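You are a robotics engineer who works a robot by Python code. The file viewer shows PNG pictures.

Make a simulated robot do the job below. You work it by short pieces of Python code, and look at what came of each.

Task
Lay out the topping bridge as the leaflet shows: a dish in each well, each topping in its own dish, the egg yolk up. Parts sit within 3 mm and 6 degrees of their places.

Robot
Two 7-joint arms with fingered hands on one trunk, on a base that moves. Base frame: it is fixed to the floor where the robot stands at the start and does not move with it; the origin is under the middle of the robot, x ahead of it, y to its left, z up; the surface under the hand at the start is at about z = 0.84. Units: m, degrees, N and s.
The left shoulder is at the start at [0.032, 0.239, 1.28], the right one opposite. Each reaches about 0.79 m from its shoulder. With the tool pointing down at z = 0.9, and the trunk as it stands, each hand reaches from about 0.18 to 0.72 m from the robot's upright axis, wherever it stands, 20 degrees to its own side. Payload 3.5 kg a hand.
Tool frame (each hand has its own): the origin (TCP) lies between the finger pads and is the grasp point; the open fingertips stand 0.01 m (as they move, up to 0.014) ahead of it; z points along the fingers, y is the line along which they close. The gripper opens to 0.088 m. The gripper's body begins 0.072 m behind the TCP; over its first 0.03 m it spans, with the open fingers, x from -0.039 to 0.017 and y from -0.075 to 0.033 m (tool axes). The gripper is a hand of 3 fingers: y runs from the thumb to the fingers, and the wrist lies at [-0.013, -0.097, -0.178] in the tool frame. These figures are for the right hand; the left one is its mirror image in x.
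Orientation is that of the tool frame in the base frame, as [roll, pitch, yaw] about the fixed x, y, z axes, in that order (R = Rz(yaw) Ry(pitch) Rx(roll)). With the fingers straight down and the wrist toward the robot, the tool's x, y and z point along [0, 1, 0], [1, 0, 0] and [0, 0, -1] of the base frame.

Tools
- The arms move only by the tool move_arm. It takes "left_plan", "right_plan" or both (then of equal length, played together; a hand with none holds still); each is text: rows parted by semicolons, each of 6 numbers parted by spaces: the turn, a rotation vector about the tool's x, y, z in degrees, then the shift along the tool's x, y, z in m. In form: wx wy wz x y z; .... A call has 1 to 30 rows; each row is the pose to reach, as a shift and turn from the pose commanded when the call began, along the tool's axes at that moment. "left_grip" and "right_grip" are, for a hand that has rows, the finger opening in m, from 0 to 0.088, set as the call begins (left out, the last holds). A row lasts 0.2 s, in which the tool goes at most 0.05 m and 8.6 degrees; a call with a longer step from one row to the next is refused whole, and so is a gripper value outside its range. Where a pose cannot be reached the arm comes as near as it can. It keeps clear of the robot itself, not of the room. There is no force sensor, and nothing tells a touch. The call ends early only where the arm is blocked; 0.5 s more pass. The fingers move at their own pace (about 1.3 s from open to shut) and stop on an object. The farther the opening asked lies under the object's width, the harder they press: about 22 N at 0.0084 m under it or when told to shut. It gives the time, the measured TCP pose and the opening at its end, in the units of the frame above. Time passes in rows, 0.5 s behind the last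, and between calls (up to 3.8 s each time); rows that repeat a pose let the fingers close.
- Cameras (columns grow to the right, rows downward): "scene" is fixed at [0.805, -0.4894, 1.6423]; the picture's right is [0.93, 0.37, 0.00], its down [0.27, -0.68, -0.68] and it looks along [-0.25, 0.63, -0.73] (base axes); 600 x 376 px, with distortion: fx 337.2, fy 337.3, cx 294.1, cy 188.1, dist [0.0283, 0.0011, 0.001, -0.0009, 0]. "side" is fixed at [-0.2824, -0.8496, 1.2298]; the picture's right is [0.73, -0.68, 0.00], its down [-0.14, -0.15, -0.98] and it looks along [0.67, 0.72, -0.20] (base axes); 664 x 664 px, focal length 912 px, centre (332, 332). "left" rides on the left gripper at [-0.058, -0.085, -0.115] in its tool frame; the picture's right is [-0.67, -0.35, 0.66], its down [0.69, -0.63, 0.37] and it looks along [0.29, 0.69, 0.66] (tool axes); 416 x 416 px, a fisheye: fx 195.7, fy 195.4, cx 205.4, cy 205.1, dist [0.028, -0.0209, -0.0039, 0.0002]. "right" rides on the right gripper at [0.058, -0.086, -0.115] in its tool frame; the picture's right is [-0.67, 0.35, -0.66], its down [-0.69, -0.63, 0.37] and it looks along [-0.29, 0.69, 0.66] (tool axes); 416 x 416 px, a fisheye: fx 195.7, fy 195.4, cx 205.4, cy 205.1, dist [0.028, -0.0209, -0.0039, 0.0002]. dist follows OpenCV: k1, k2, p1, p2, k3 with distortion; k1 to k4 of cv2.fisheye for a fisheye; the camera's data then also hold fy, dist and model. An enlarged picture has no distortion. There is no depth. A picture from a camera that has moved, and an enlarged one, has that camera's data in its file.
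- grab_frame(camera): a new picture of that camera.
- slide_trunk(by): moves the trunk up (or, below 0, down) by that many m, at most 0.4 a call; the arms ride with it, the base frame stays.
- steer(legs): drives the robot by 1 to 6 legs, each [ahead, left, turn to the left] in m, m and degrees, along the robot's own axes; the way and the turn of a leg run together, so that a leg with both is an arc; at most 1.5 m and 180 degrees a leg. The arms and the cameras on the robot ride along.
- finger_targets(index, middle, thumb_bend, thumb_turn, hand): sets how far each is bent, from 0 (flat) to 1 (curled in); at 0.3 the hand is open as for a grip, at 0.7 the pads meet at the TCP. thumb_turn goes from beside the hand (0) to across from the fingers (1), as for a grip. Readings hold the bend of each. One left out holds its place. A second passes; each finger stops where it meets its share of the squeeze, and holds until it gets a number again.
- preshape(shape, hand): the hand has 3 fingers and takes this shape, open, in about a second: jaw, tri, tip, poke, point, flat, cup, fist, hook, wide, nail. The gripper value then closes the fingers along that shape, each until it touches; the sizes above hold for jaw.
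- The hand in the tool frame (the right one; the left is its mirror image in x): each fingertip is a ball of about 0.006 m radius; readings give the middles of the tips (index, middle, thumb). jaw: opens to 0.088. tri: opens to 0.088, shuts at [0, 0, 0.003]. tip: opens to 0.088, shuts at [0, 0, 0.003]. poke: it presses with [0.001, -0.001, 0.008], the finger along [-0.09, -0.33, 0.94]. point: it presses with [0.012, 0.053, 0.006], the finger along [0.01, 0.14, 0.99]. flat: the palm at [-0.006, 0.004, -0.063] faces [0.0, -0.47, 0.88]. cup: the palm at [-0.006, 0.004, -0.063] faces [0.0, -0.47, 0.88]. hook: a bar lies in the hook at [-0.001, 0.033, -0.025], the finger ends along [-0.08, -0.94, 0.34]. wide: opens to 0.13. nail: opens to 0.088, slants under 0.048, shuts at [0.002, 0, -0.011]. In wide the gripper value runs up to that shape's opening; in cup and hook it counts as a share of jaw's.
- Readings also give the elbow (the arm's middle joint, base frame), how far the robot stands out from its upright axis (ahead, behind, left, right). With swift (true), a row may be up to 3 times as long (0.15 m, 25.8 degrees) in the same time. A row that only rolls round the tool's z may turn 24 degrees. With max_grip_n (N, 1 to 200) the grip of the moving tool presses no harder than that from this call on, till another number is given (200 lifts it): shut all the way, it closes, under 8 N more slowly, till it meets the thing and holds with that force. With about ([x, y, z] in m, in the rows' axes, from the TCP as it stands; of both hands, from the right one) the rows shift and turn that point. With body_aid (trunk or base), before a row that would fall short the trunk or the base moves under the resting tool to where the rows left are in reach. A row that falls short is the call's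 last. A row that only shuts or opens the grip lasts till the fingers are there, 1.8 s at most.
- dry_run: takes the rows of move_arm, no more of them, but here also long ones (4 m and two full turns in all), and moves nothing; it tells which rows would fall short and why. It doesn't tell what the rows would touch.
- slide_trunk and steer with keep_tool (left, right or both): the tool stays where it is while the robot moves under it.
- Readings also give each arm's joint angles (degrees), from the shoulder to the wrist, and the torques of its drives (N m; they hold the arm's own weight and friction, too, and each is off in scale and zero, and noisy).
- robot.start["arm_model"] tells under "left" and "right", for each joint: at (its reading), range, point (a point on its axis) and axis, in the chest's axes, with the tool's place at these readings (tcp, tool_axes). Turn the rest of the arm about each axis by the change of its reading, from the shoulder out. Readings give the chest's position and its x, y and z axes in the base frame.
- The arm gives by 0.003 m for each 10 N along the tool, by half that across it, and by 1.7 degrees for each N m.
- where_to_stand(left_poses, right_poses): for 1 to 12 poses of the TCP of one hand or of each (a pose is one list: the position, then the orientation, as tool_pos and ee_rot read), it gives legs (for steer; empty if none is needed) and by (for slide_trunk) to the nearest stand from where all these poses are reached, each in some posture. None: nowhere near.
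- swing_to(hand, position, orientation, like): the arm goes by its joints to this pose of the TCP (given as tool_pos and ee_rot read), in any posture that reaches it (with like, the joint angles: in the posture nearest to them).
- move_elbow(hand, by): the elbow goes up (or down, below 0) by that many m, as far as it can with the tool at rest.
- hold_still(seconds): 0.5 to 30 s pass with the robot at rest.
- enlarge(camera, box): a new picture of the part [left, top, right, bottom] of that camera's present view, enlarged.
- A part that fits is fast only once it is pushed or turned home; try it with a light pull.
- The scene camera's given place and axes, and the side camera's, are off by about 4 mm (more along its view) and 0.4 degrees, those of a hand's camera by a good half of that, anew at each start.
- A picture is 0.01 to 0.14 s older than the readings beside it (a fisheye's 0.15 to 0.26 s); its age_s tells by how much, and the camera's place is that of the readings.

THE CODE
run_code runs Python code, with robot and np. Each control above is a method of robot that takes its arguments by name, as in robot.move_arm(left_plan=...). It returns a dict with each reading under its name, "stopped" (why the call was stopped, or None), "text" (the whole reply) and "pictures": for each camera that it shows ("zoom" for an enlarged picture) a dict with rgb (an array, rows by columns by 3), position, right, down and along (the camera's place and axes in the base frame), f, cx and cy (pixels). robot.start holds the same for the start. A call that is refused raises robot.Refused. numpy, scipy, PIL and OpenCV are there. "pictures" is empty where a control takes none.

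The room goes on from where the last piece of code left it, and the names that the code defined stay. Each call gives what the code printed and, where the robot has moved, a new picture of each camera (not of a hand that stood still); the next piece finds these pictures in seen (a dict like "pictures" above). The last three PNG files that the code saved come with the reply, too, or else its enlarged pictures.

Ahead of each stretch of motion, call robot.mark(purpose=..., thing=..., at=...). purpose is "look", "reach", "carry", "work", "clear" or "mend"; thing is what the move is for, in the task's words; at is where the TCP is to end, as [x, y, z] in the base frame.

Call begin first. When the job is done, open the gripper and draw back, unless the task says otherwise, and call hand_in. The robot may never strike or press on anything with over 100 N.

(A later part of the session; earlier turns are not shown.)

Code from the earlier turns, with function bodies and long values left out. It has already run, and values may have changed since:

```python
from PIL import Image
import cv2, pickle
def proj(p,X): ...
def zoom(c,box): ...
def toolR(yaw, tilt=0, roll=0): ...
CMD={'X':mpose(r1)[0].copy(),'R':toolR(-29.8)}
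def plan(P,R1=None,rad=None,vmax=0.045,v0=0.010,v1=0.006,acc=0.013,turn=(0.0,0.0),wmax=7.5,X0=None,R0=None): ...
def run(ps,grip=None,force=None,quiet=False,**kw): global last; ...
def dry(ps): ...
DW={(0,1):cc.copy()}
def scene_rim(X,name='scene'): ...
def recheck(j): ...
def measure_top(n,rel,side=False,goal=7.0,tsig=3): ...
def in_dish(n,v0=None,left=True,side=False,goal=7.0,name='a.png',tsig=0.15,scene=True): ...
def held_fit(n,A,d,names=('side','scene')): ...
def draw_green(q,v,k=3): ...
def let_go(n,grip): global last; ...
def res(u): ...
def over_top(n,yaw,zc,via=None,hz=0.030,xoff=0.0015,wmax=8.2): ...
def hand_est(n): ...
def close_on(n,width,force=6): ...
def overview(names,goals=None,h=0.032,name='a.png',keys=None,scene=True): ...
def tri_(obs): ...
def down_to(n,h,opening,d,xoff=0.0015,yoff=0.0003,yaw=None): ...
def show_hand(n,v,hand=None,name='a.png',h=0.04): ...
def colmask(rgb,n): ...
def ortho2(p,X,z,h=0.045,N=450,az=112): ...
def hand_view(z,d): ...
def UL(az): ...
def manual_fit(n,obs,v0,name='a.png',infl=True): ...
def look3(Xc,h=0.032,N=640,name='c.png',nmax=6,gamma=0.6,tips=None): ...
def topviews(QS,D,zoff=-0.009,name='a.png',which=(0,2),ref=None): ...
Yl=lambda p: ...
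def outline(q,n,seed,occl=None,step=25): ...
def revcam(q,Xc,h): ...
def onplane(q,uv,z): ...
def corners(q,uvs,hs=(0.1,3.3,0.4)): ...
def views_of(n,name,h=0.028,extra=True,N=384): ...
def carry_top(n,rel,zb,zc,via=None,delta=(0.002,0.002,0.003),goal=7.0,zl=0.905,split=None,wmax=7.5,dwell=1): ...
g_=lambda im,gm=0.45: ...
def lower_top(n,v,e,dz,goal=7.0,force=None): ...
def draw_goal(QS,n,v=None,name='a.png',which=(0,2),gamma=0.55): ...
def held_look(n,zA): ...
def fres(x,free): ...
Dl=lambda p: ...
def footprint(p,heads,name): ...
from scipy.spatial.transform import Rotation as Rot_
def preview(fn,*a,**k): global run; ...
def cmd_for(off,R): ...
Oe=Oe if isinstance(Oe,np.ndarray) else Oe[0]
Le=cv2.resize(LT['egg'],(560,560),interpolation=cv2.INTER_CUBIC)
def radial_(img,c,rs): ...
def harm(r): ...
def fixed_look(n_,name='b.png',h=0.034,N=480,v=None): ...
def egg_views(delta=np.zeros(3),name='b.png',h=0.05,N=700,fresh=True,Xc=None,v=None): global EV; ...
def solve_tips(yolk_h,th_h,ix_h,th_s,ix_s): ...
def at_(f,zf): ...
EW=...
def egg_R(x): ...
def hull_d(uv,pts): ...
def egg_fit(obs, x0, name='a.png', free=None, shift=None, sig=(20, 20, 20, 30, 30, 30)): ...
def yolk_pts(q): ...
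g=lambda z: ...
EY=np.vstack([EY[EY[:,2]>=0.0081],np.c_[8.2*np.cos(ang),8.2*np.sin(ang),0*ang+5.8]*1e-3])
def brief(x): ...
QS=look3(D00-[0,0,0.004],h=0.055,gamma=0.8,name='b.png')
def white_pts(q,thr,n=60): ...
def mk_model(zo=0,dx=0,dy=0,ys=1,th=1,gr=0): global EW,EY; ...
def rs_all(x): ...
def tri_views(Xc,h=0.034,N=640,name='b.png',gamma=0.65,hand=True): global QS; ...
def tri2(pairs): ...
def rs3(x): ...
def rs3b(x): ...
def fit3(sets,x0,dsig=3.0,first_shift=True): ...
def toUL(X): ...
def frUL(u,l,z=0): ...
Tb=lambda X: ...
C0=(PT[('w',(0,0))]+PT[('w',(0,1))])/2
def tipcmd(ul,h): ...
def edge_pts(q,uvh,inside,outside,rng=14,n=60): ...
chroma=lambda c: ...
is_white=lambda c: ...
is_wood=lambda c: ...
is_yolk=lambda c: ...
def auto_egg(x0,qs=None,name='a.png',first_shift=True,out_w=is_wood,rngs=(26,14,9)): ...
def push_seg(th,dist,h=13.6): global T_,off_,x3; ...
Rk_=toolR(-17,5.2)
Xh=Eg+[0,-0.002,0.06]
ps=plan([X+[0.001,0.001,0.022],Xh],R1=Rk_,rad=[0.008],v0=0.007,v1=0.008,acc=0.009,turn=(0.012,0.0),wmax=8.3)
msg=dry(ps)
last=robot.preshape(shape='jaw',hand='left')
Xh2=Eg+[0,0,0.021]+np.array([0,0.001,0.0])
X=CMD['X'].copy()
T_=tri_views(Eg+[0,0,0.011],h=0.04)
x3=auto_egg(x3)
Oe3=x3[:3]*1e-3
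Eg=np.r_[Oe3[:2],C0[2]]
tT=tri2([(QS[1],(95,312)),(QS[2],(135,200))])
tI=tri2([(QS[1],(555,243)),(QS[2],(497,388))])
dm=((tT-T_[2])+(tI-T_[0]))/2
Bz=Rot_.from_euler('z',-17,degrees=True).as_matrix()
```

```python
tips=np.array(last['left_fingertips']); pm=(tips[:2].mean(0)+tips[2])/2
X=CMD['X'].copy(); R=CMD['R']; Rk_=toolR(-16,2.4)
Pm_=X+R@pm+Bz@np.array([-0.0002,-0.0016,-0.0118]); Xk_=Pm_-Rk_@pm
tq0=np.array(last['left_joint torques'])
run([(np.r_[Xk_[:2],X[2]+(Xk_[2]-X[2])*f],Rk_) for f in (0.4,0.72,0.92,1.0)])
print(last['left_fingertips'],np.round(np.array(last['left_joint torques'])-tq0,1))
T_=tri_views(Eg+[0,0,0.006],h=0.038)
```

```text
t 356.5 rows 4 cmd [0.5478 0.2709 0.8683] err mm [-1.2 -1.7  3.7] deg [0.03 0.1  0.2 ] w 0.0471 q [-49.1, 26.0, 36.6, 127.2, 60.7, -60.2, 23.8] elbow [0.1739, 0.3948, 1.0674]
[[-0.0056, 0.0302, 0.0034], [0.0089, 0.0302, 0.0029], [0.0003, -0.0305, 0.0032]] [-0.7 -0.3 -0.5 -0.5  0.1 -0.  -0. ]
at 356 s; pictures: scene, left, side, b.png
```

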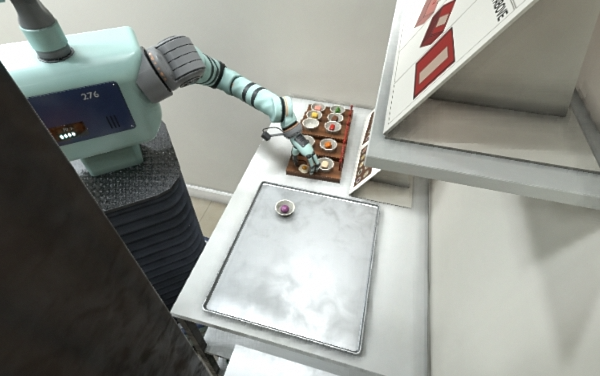

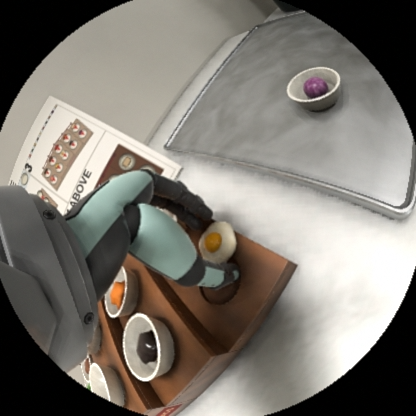

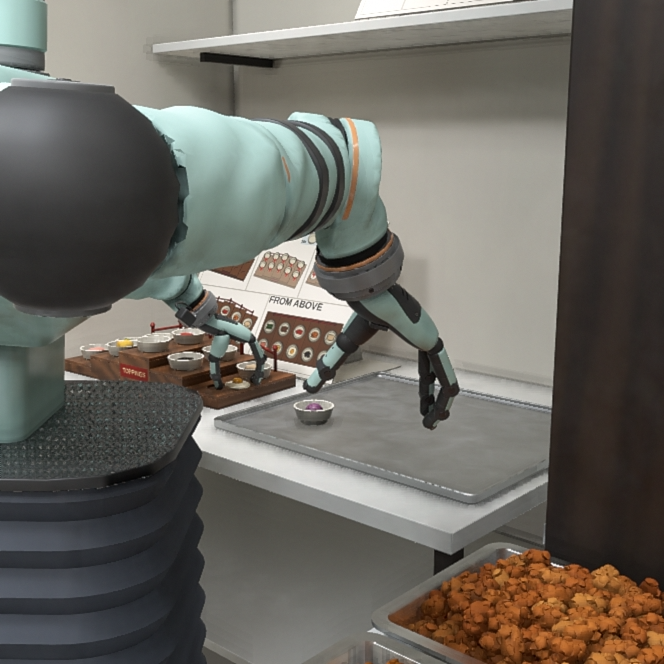

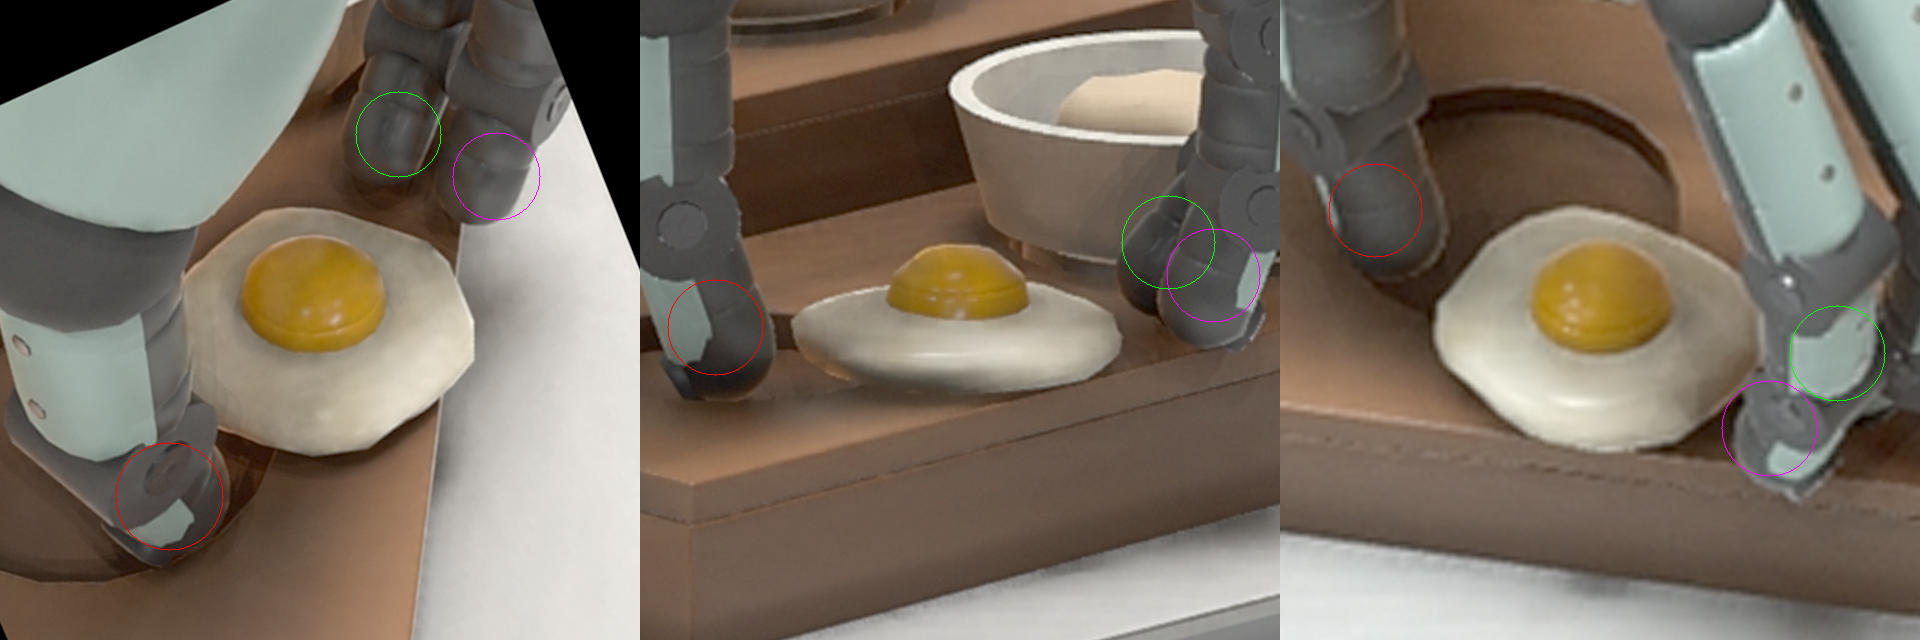

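```python
tT=tri2([(QS[1],(87,353)),(QS[2],(115,228))]); tI=tri2([(QS[1],(567,300)),(QS[2],(502,437))])
print('real-meas',(tT-T_[2])*1e3,(tI-T_[0])*1e3); dm=((tT-T_[2])+(tI-T_[0]))/2
print(((T_+dm-Eg)@Bz*1e3).round(1),'\n',((np.array([tI,tT])-Eg)@Bz*1e3).round(1))
zz_=zoom('side',[205,365,270,398])
Image.fromarray((255*(cv2.resize(zz_['rgb'],None,fx=2,fy=2)/255.)**0.6).astype(np.uint8)).save('a.png')
```

```text
real-meas [ 2.0901  1.0149 -3.503 ] [ 0.8614  2.4284 -3.6257]
[[ 30.3  -5.    7.1]
 [ 30.    9.5   7.6]
 [-30.4  -0.4   4.9]] 
 [[ 29.5  -4.5   7.1]
 [-29.6  -0.9   5. ]]
at 356 s; pictures: a.png
```

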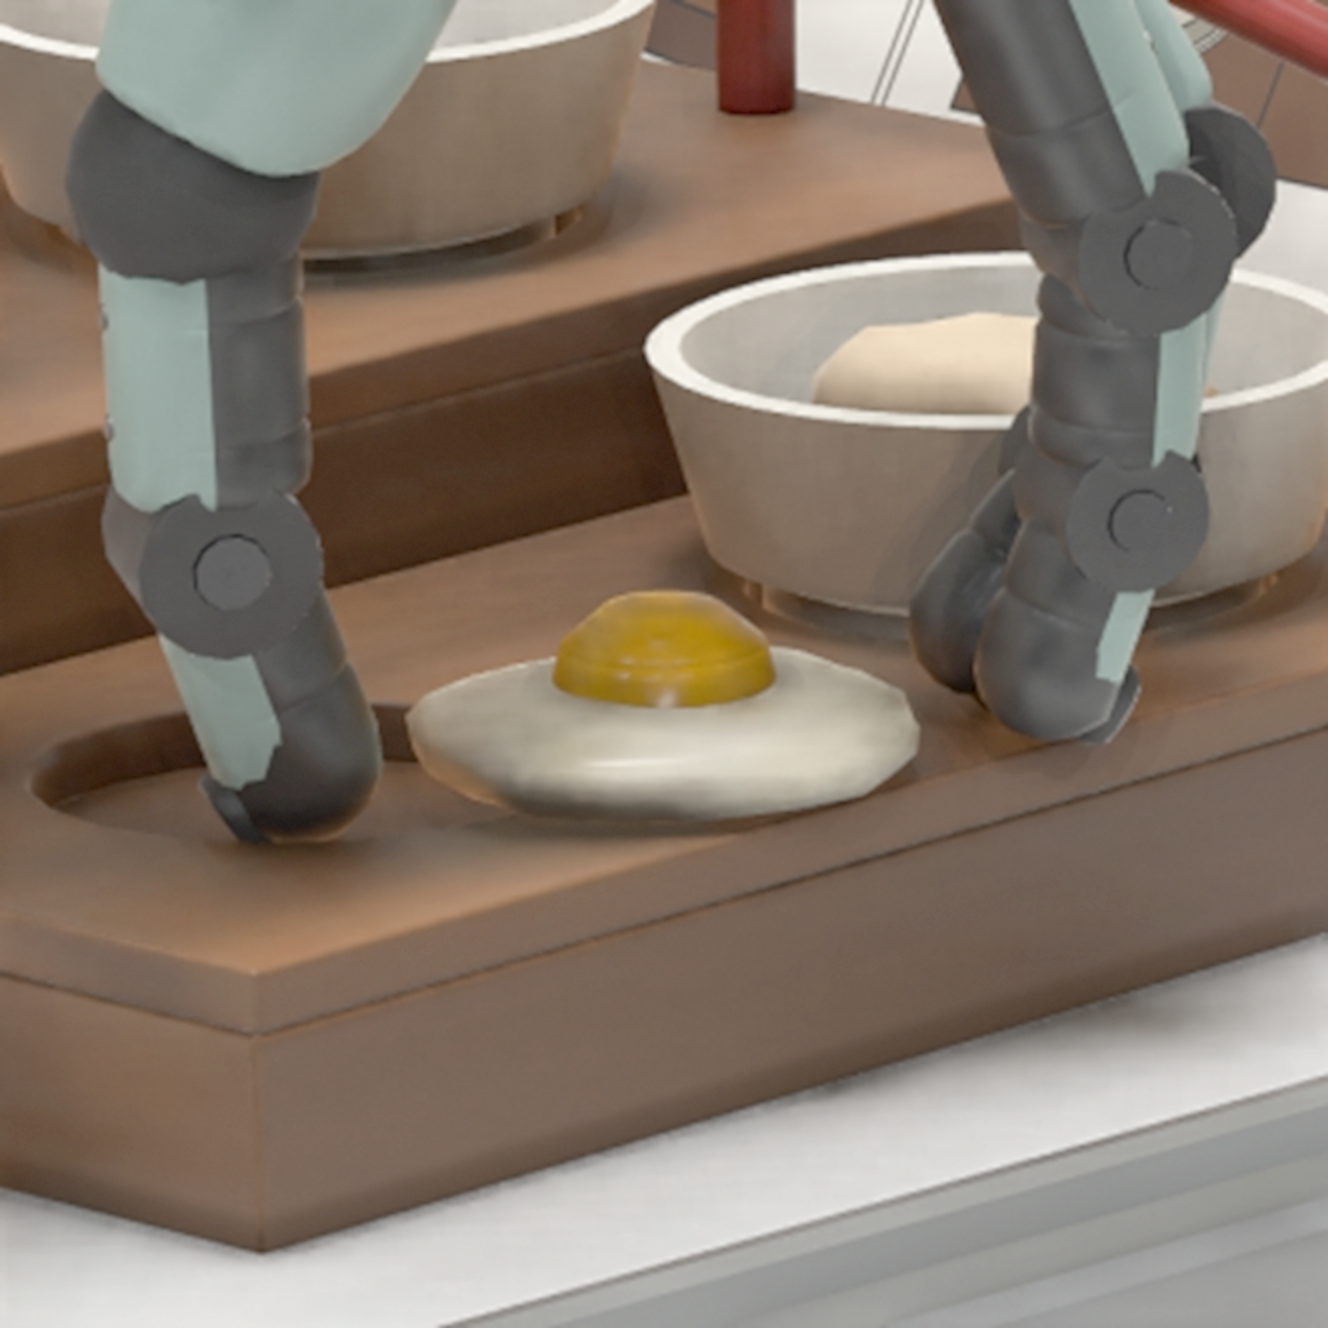

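```python
X=CMD['X'].copy(); R=CMD['R']
run([(X-[0,0,0.0012],R)],quiet=True)
run([(CMD['X'].copy(),R)]*2,grip=0.028,force=3)
print(last['left_fingertips'],last['left_bend'])
T_=tri_views(Eg+[0,0,0.006],h=0.038)
zA=zoom('left',[175,185,275,295])
```

```text
t 358.3 rows 2 cmd [0.5478 0.2709 0.8671] err mm [-0.8 -1.3  4.4] deg [ 0.1  -0.03  0.2 ] w 0.035 q [-49.0, 26.0, 36.6, 127.0, 60.7, -60.0, 23.5] elbow [0.1739, 0.3948, 1.0674]
[[-0.0046, 0.0222, 0.003], [0.0095, 0.0233, 0.0031], [0.0001, -0.023, 0.0022]] [0.56, 0.54, 0.53, 1.0]
at 358 s; pictures: scene, left, side, b.png
```

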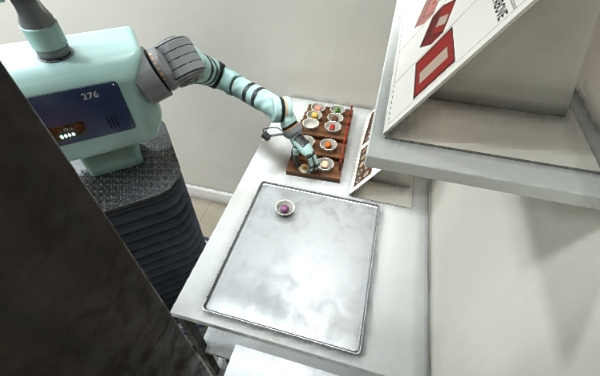

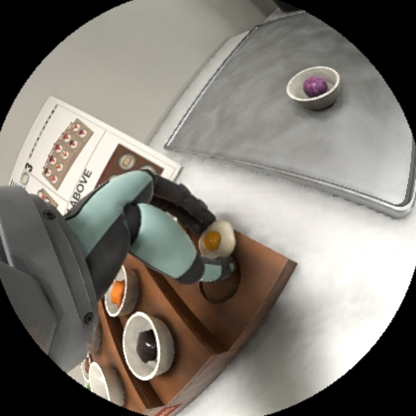

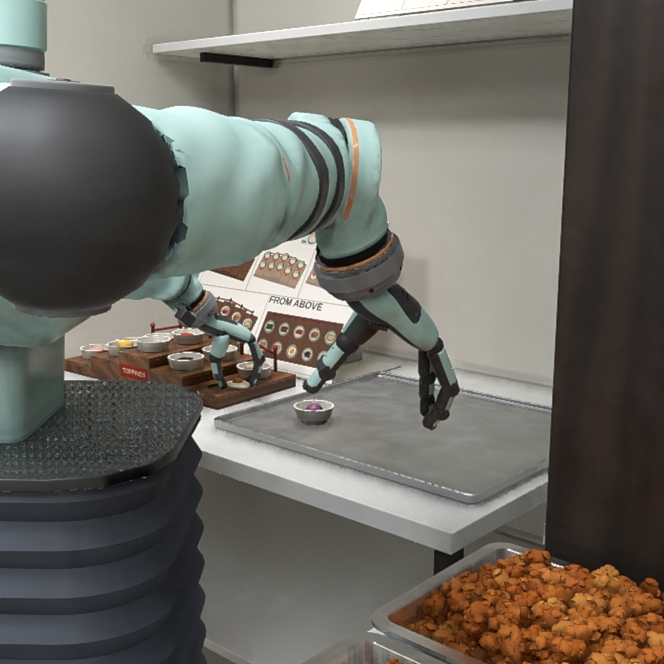

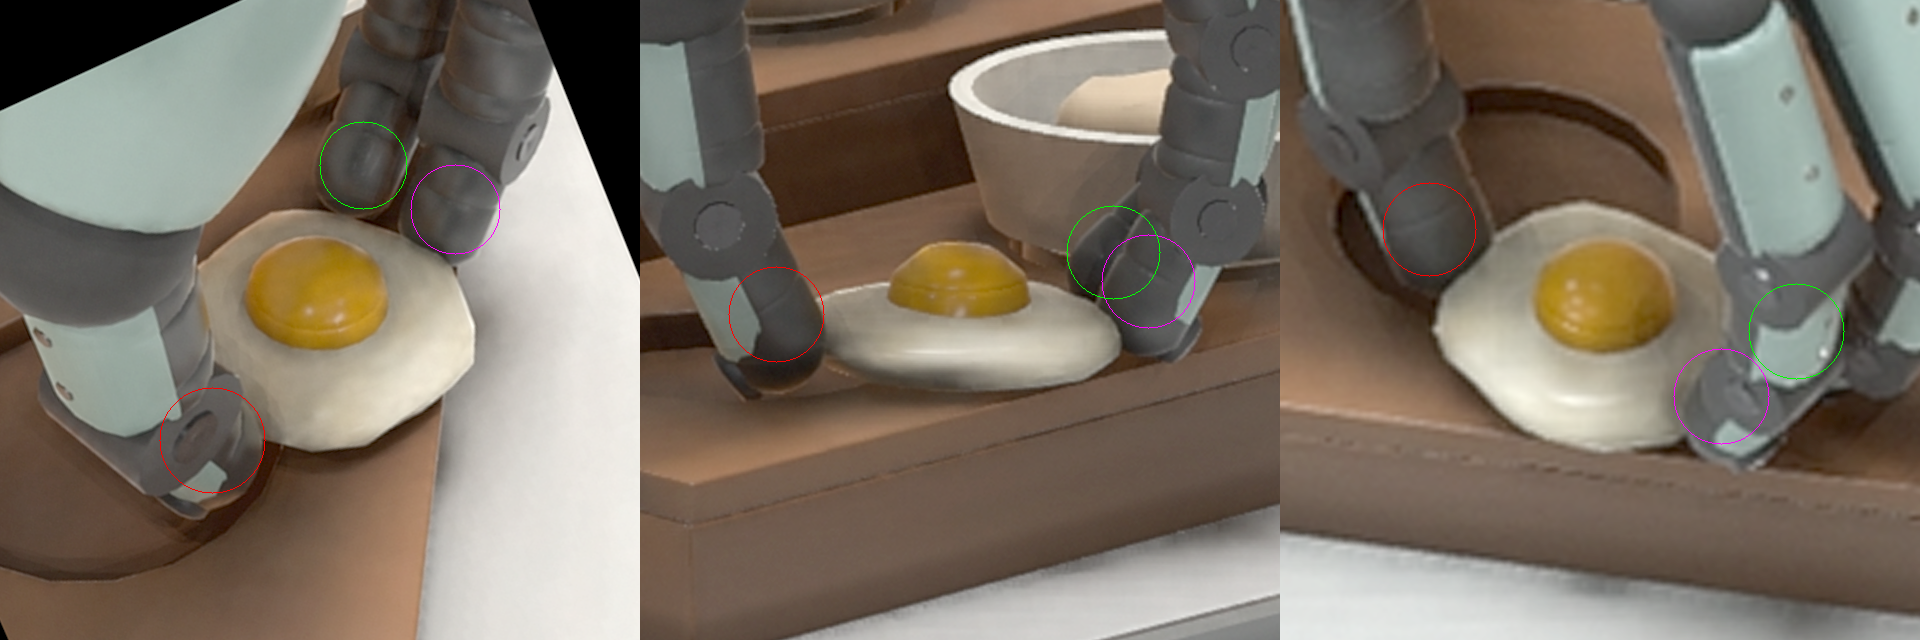

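```python
X=CMD['X'].copy(); R=CMD['R']
robot.mark(purpose='carry',thing='egg to its dish',at=[float(x) for x in DW[(2,0)]+[0,0,0.012]])
run([(X+[0,0,z],R) for z in (0.002,0.005,0.009,0.012)])
print(last['left_fingertips'],last['left_bend'])
zB=zoom('left',[175,185,275,295])
Image.fromarray(np.hstack([g(zA),g(zB)])).save('a.png')
T_=tri_views(Eg+[0,0,0.017],h=0.038)
```

```text
t 359.4 rows 4 cmd [0.5478 0.2709 0.8791] err mm [-2.  -2.2  1.7] deg [0.15 0.16 0.2 ] w 0.0344 q [-49.3, 26.5, 37.9, 128.3, 62.1, -61.9, 24.7] elbow [0.1764, 0.3994, 1.0658]
[[-0.0046, 0.0222, 0.003], [0.0095, 0.0233, 0.0031], [0.0001, -0.023, 0.0022]] [0.56, 0.55, 0.53, 1.0]
at 359 s; pictures: scene, left, side, a.png, b.png
```

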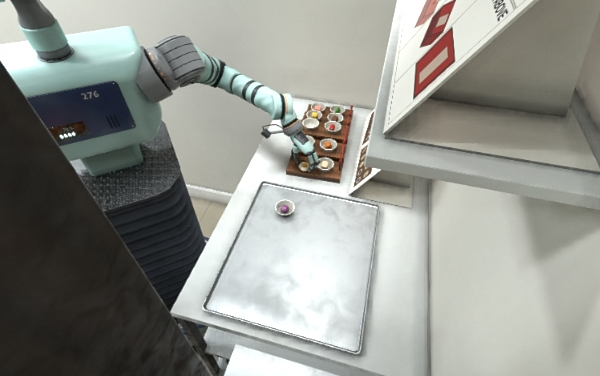

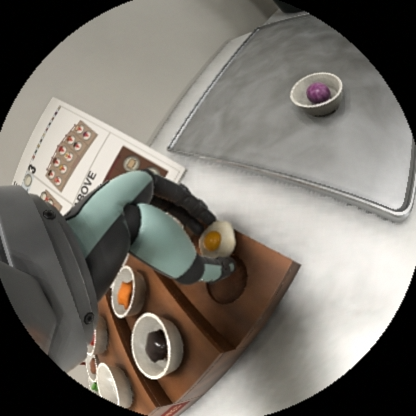

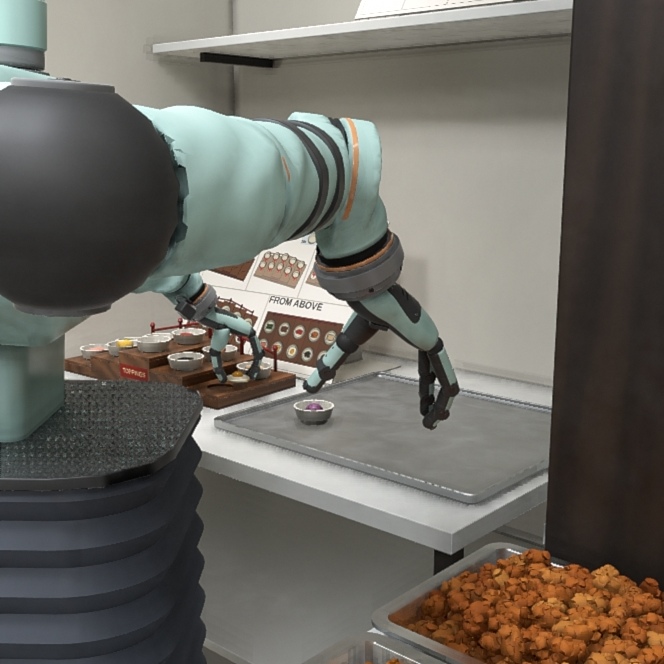

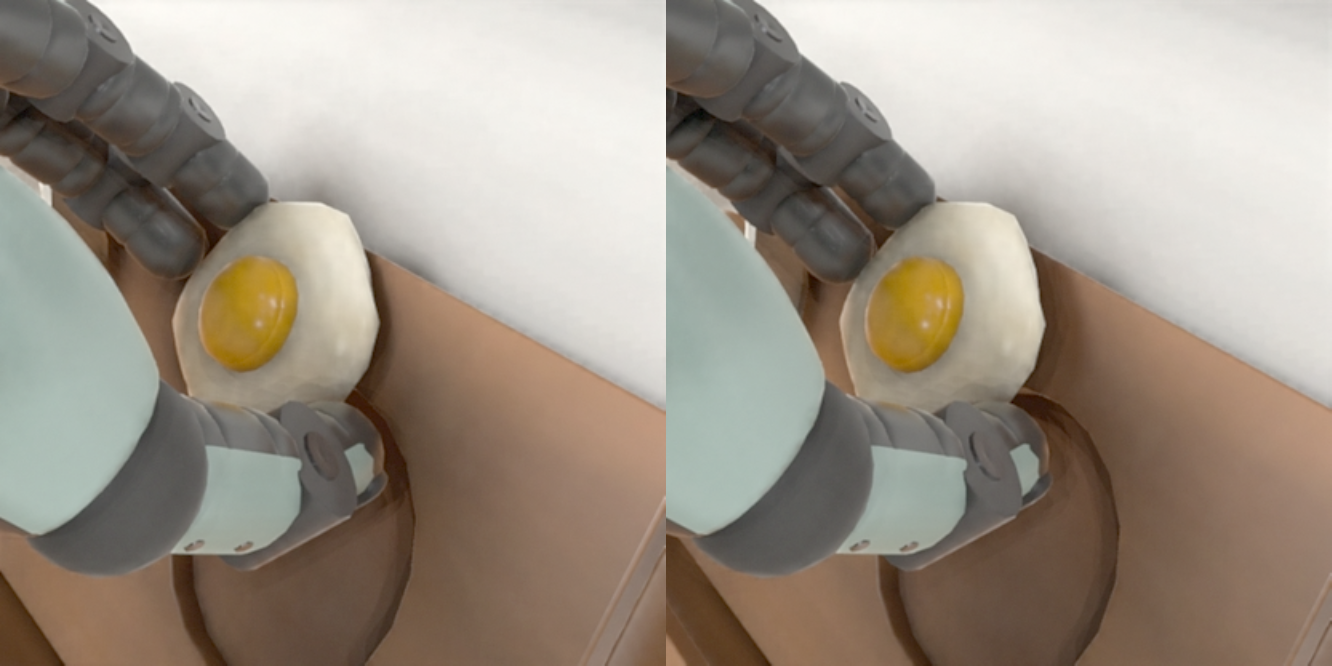

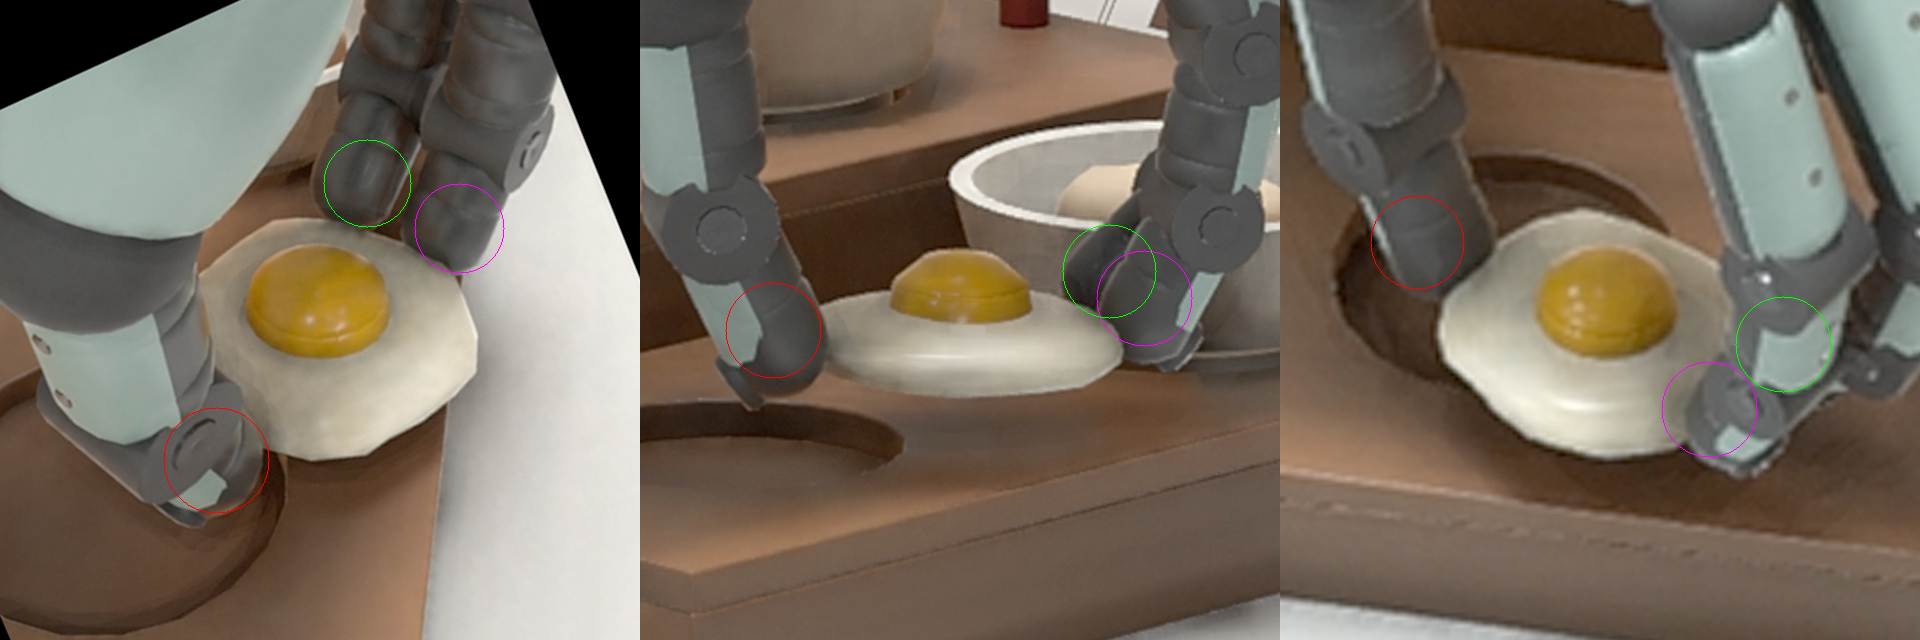

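```python
x4=auto_egg(np.r_[x3[:2],x3[2]+11,-17,0,0],out_w=lambda c:is_wood(c),rngs=(20,12,8),name='b.png')
Oe4=x4[:3]*1e-3
ims=[]
for i in (0,2):
    q=dict(QS[i]); 
    if i==0: q['position']=np.array(q['position'])+x4[6:9]*1e-3
    o_=ortho2(q,Oe4,Oe4[2]+0.0027,h=0.028,N=560,az=90+x4[3]); o_=(255*(o_/255.)**0.7).astype(np.uint8).copy(); ims.append(o_)
ims+= [Oe.copy(),Le.copy()]
for im in ims:
    for a_ in range(0,360,10): cv2.line(im,(int(280+215*np.cos(np.radians(a_))),int(280-215*np.sin(np.radians(a_)))),(int(280+(235 if a_%30 else 260)*np.cos(np.radians(a_))),int(280-(235 if a_%30 else 260)*np.sin(np.radians(a_)))),(0,255,255),1)
Image.fromarray(np.vstack([np.hstack(ims[:2]),np.hstack(ims[2:])])).save('a.png')
print('in tool',CMD['R'].T@(Oe4-CMD['X'])*1e3)
```

```text
cost 56.7 n 126 [548.3 271.7 871.  -18.6   1.7   2.2  -1.5  -0.4   1.3] sd [0.1 0.1 0.1 1.2 0.2 0.3 0.6 0.2 0.7]
in tool [ 0.9585 -0.0407  8.1222]
at 359 s; pictures: b.png, a.png
```

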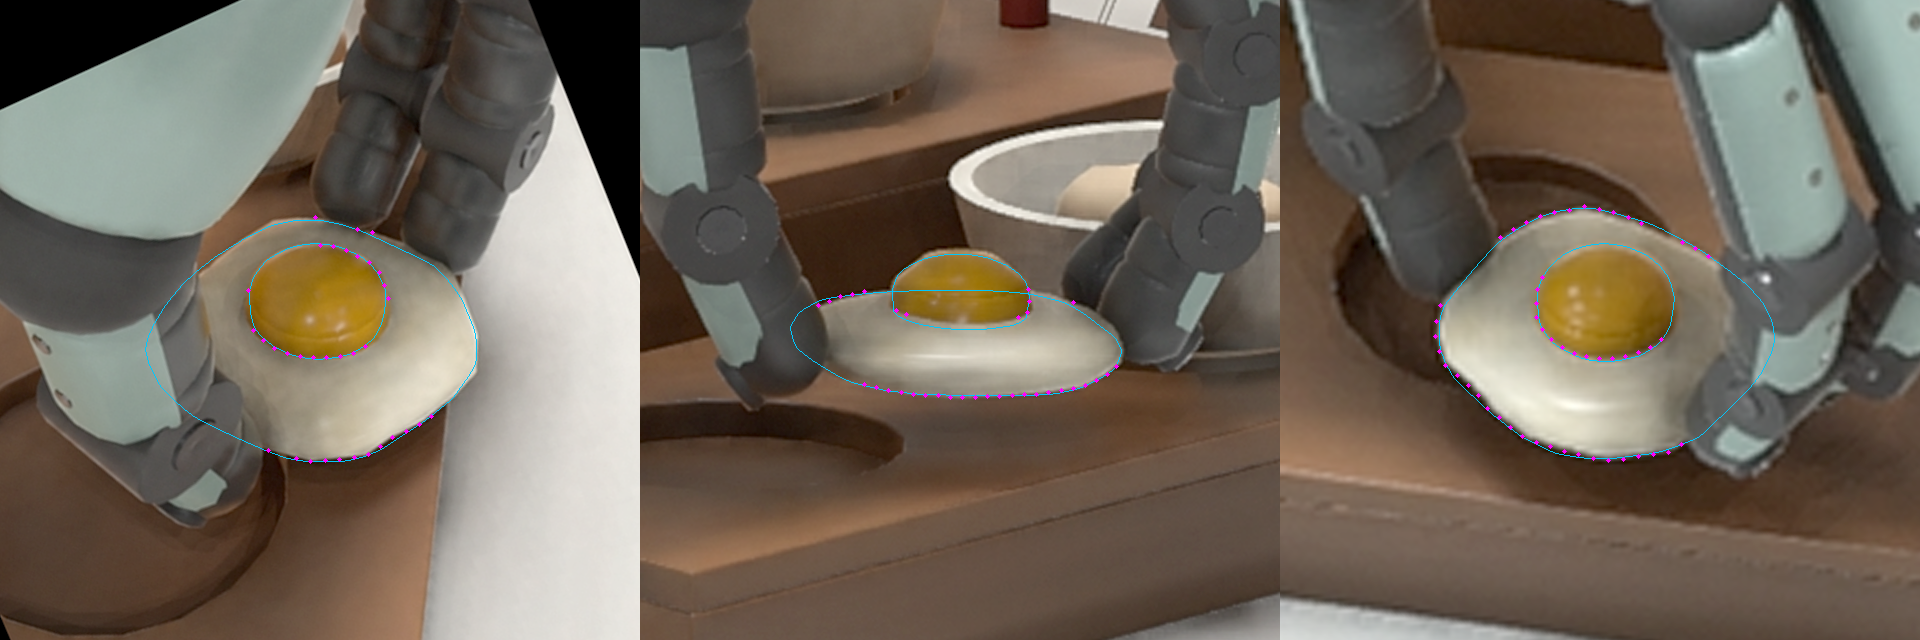

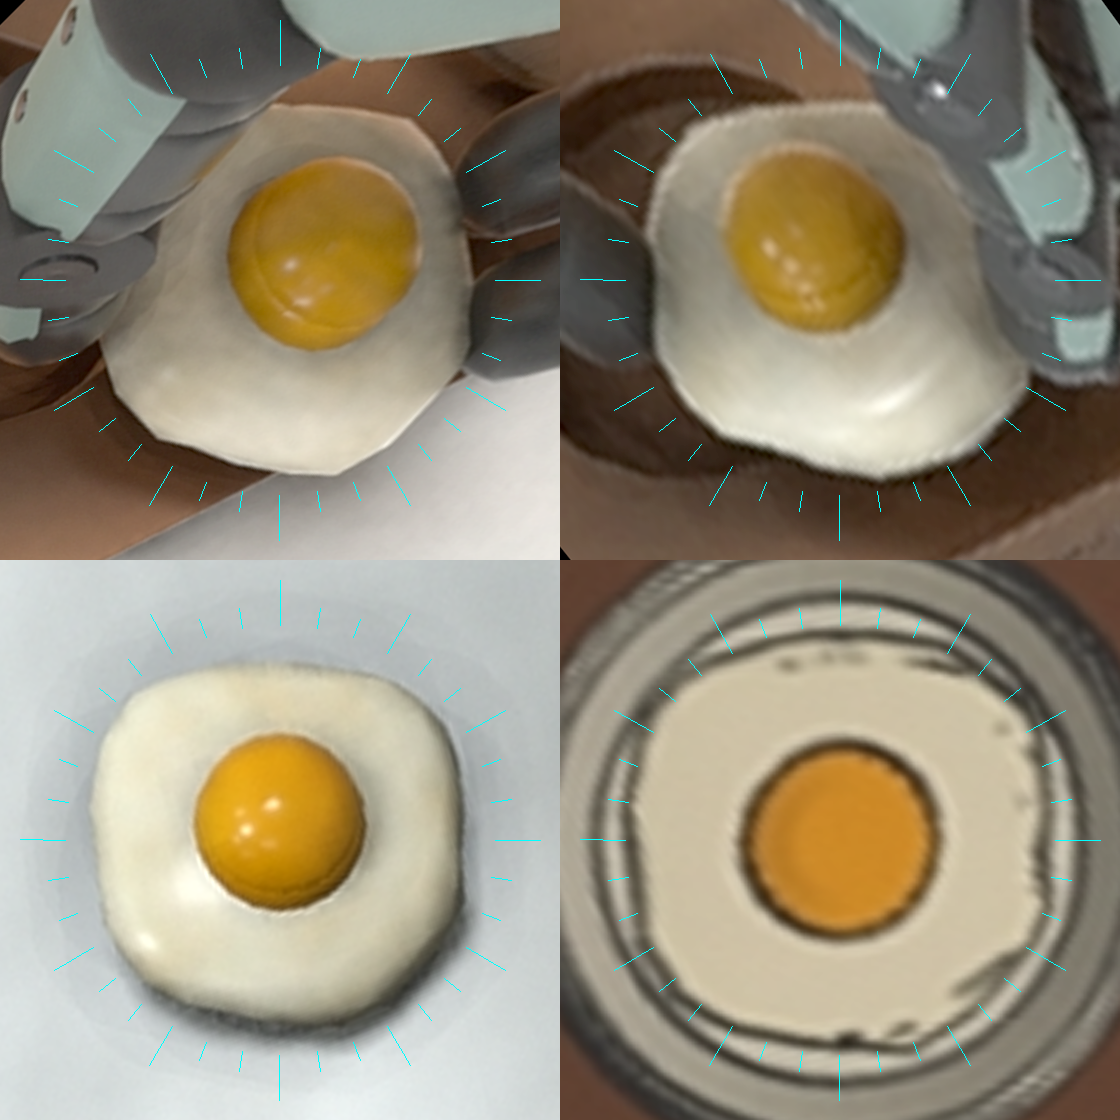

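```python
recheck((2,0)); Dk=DW[(2,0)].copy(); print(Dk)
rel=CMD['R'].T@(Oe4-CMD['X'])
Rg=toolR(-78.5,3.0)
Xg=Dk+[0,0,0.0105]-Rg@rel+np.array([0.001,-0.0005,-0.001])
X=CMD['X'].copy()
ps=plan([X+[-0.003,0.008,0.05],np.array([0.52,0.37,0.952]),np.r_[Xg[:2],0.955],Xg],R1=Rg,rad=[0.025,0.04,0.018],vmax=0.032,v0=0.008,v1=0.004,acc=0.008,turn=(0.012,0.015),wmax=6.5)
for X_,R_ in ps: print(np.round(X_,4),round(float(np.degrees(np.arctan2(R_[1,1],R_[0,1]))),1))
msg=dry(ps); print(msg); assert msg.startswith('every')
robot.mark(purpose='carry',thing='egg to its dish',at=[float(x) for x in Xg])
run(ps)
print(last['left_fingertips'],last['left_bend'])
zC=zoom('left',[175,185,275,295])
Image.fromarray(np.hstack([g(zB),g(zC)])).save('a.png')
T_=tri_views(Dk+[0,0,0.007],h=0.038)
```

```text
placed (2, 0) [ 0.1 -0.4 19.7] [0.3 0.1] [216] 0.124
[0.5061 0.4467 0.9149]
[0.5471 0.2727 0.8901] -16.0
[0.546  0.2757 0.9082] -19.3
[0.5427 0.2869 0.9274] -25.1
[0.538  0.304  0.9354] -31.3
[0.5335 0.3205 0.9396] -37.5
[0.5292 0.3363 0.9435] -43.6
[0.5252 0.3518 0.9469] -49.8
[0.5213 0.3678 0.9497] -55.9
[0.5176 0.3847 0.9518] -62.1
[0.5139 0.4034 0.9533] -68.3
[0.51   0.425  0.9542] -74.2
[0.5069 0.4419 0.9504] -77.9
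[0.5061 0.4463 0.9391] -78.5
[0.506  0.4464 0.9325] -78.5
every row is in reach
t 363.3 rows 14 cmd [0.506  0.4464 0.9325] err mm [-1.7 -2.6  3.4] deg [ 0.27  0.16 -0.2 ] w 0.0332 q [-50.5, 40.8, 62.3, 82.3, 145.5, -117.3, -55.1] elbow [0.2328, 0.4336, 1.115]
[[-0.005, 0.0206, 0.0034], [0.0095, 0.0233, 0.0031], [-0.0002, -0.0233, 0.0027]] [0.56, 0.55, 0.54, 1.0]
at 363 s; pictures: scene, left, side, a.png, b.png
```

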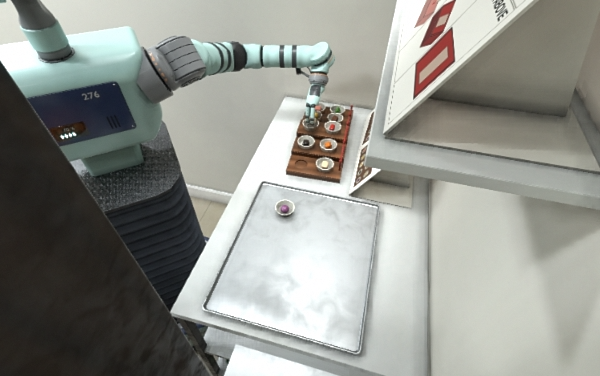

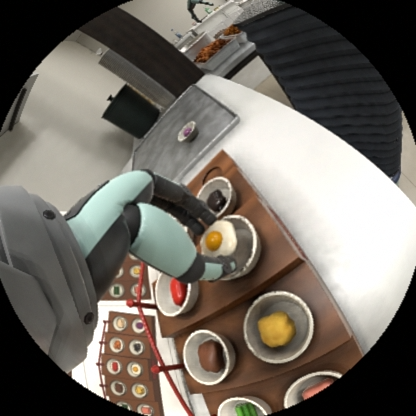

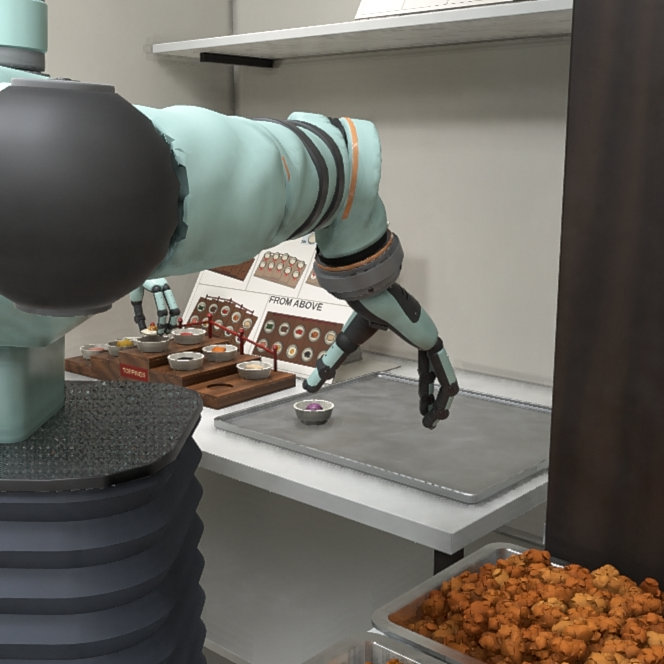

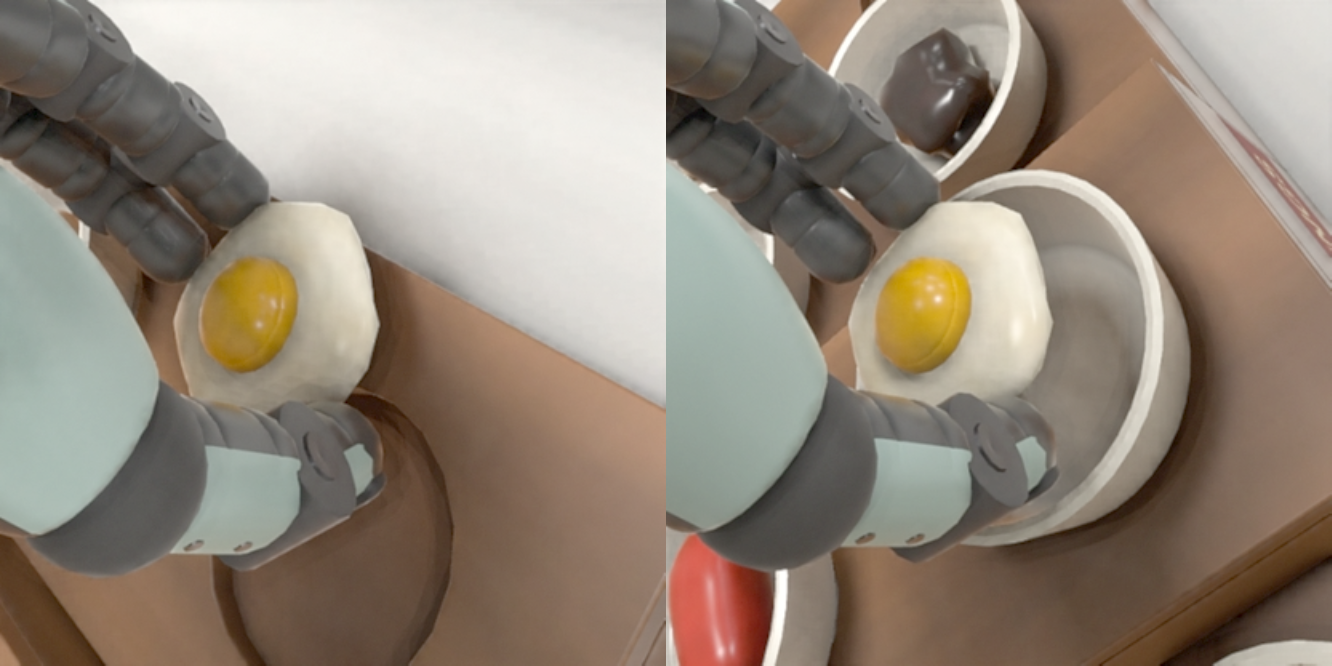

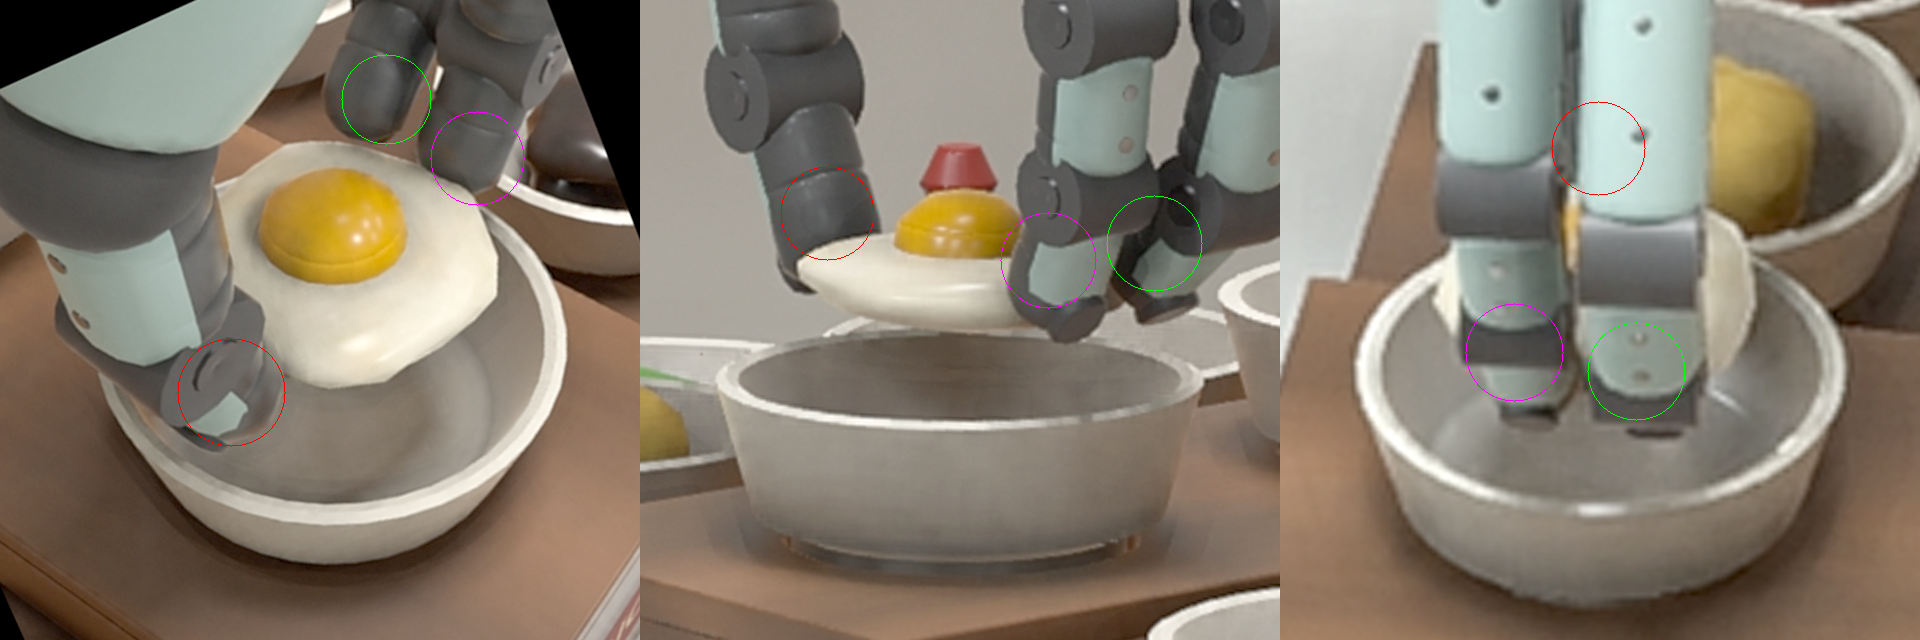

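```python
QS=look3(Dk+[0,0,0.007],h=0.038,gamma=0.65,name='b.png')
x5=None
P_=lambda a:[(x,y) for x,y in a]
print([q['rgb'].shape for q in QS])
wS=[(158,262),(175,245),(210,236),(165,285),(200,305),(260,320),(320,328),(365,329)]
yS=[(255,245),(262,215),(290,195),(325,190),(360,200),(262,252),(300,257),(340,258)]
wC=[(160,268),(156,295),(165,325),(178,345),(432,212),(458,238),(474,280),(475,315),(455,352),(428,375)]
yH=yolk_pts(QS[0])
x5=fit3([(QS[0],edge_pts(QS[0],proj(QS[0],Dk+[0,0,0.0094]+EW@egg_R([0,0,0,-82,0,0]).T),is_white,is_wood,14),yH),(QS[1],wS,yS),(QS[2],wC,[])],np.r_[(Dk+[0,0,0.0094])*1e3,-82,0,0],dsig=0.7)
print(x5[:3]-Dk*1e3)
def show_egg(x,qs,name='a.png'):
    out=[]; R=egg_R(x)
    for q in qs:
        im=(255*(q['rgb']/255.)**0.7).astype(np.uint8).copy()
        for M_ in (EW,EY): cv2.polylines(im,[cv2.convexHull(proj(q,x[:3]*1e-3+M_@R.T).round().astype(np.int32))],True,(0,200,255),1)
        out.append(im)
    Image.fromarray(np.hstack(out)).save(name)
show_egg(x5,QS)
```

```text
pnp n 5 [-2.2  3.9 -1. ] [-0.01 -0.02  0.15] maxres 1.8 hand-cmd [-1.2  0.3  3.8] sd [0.48 0.47 0.47]
[(640, 640, 3), (640, 640, 3), (640, 640, 3)]
cost 48.1 n 69 [505.8 446.2 924.7 -76.8   0.6   2.4   0.5  -0.5  -0.3] sd [0.1 0.2 0.1 1.9 0.5 0.4 0.4 0.4 0.5]
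[-0.2515 -0.5211  9.8782]
at 363 s; pictures: b.png, a.png
```

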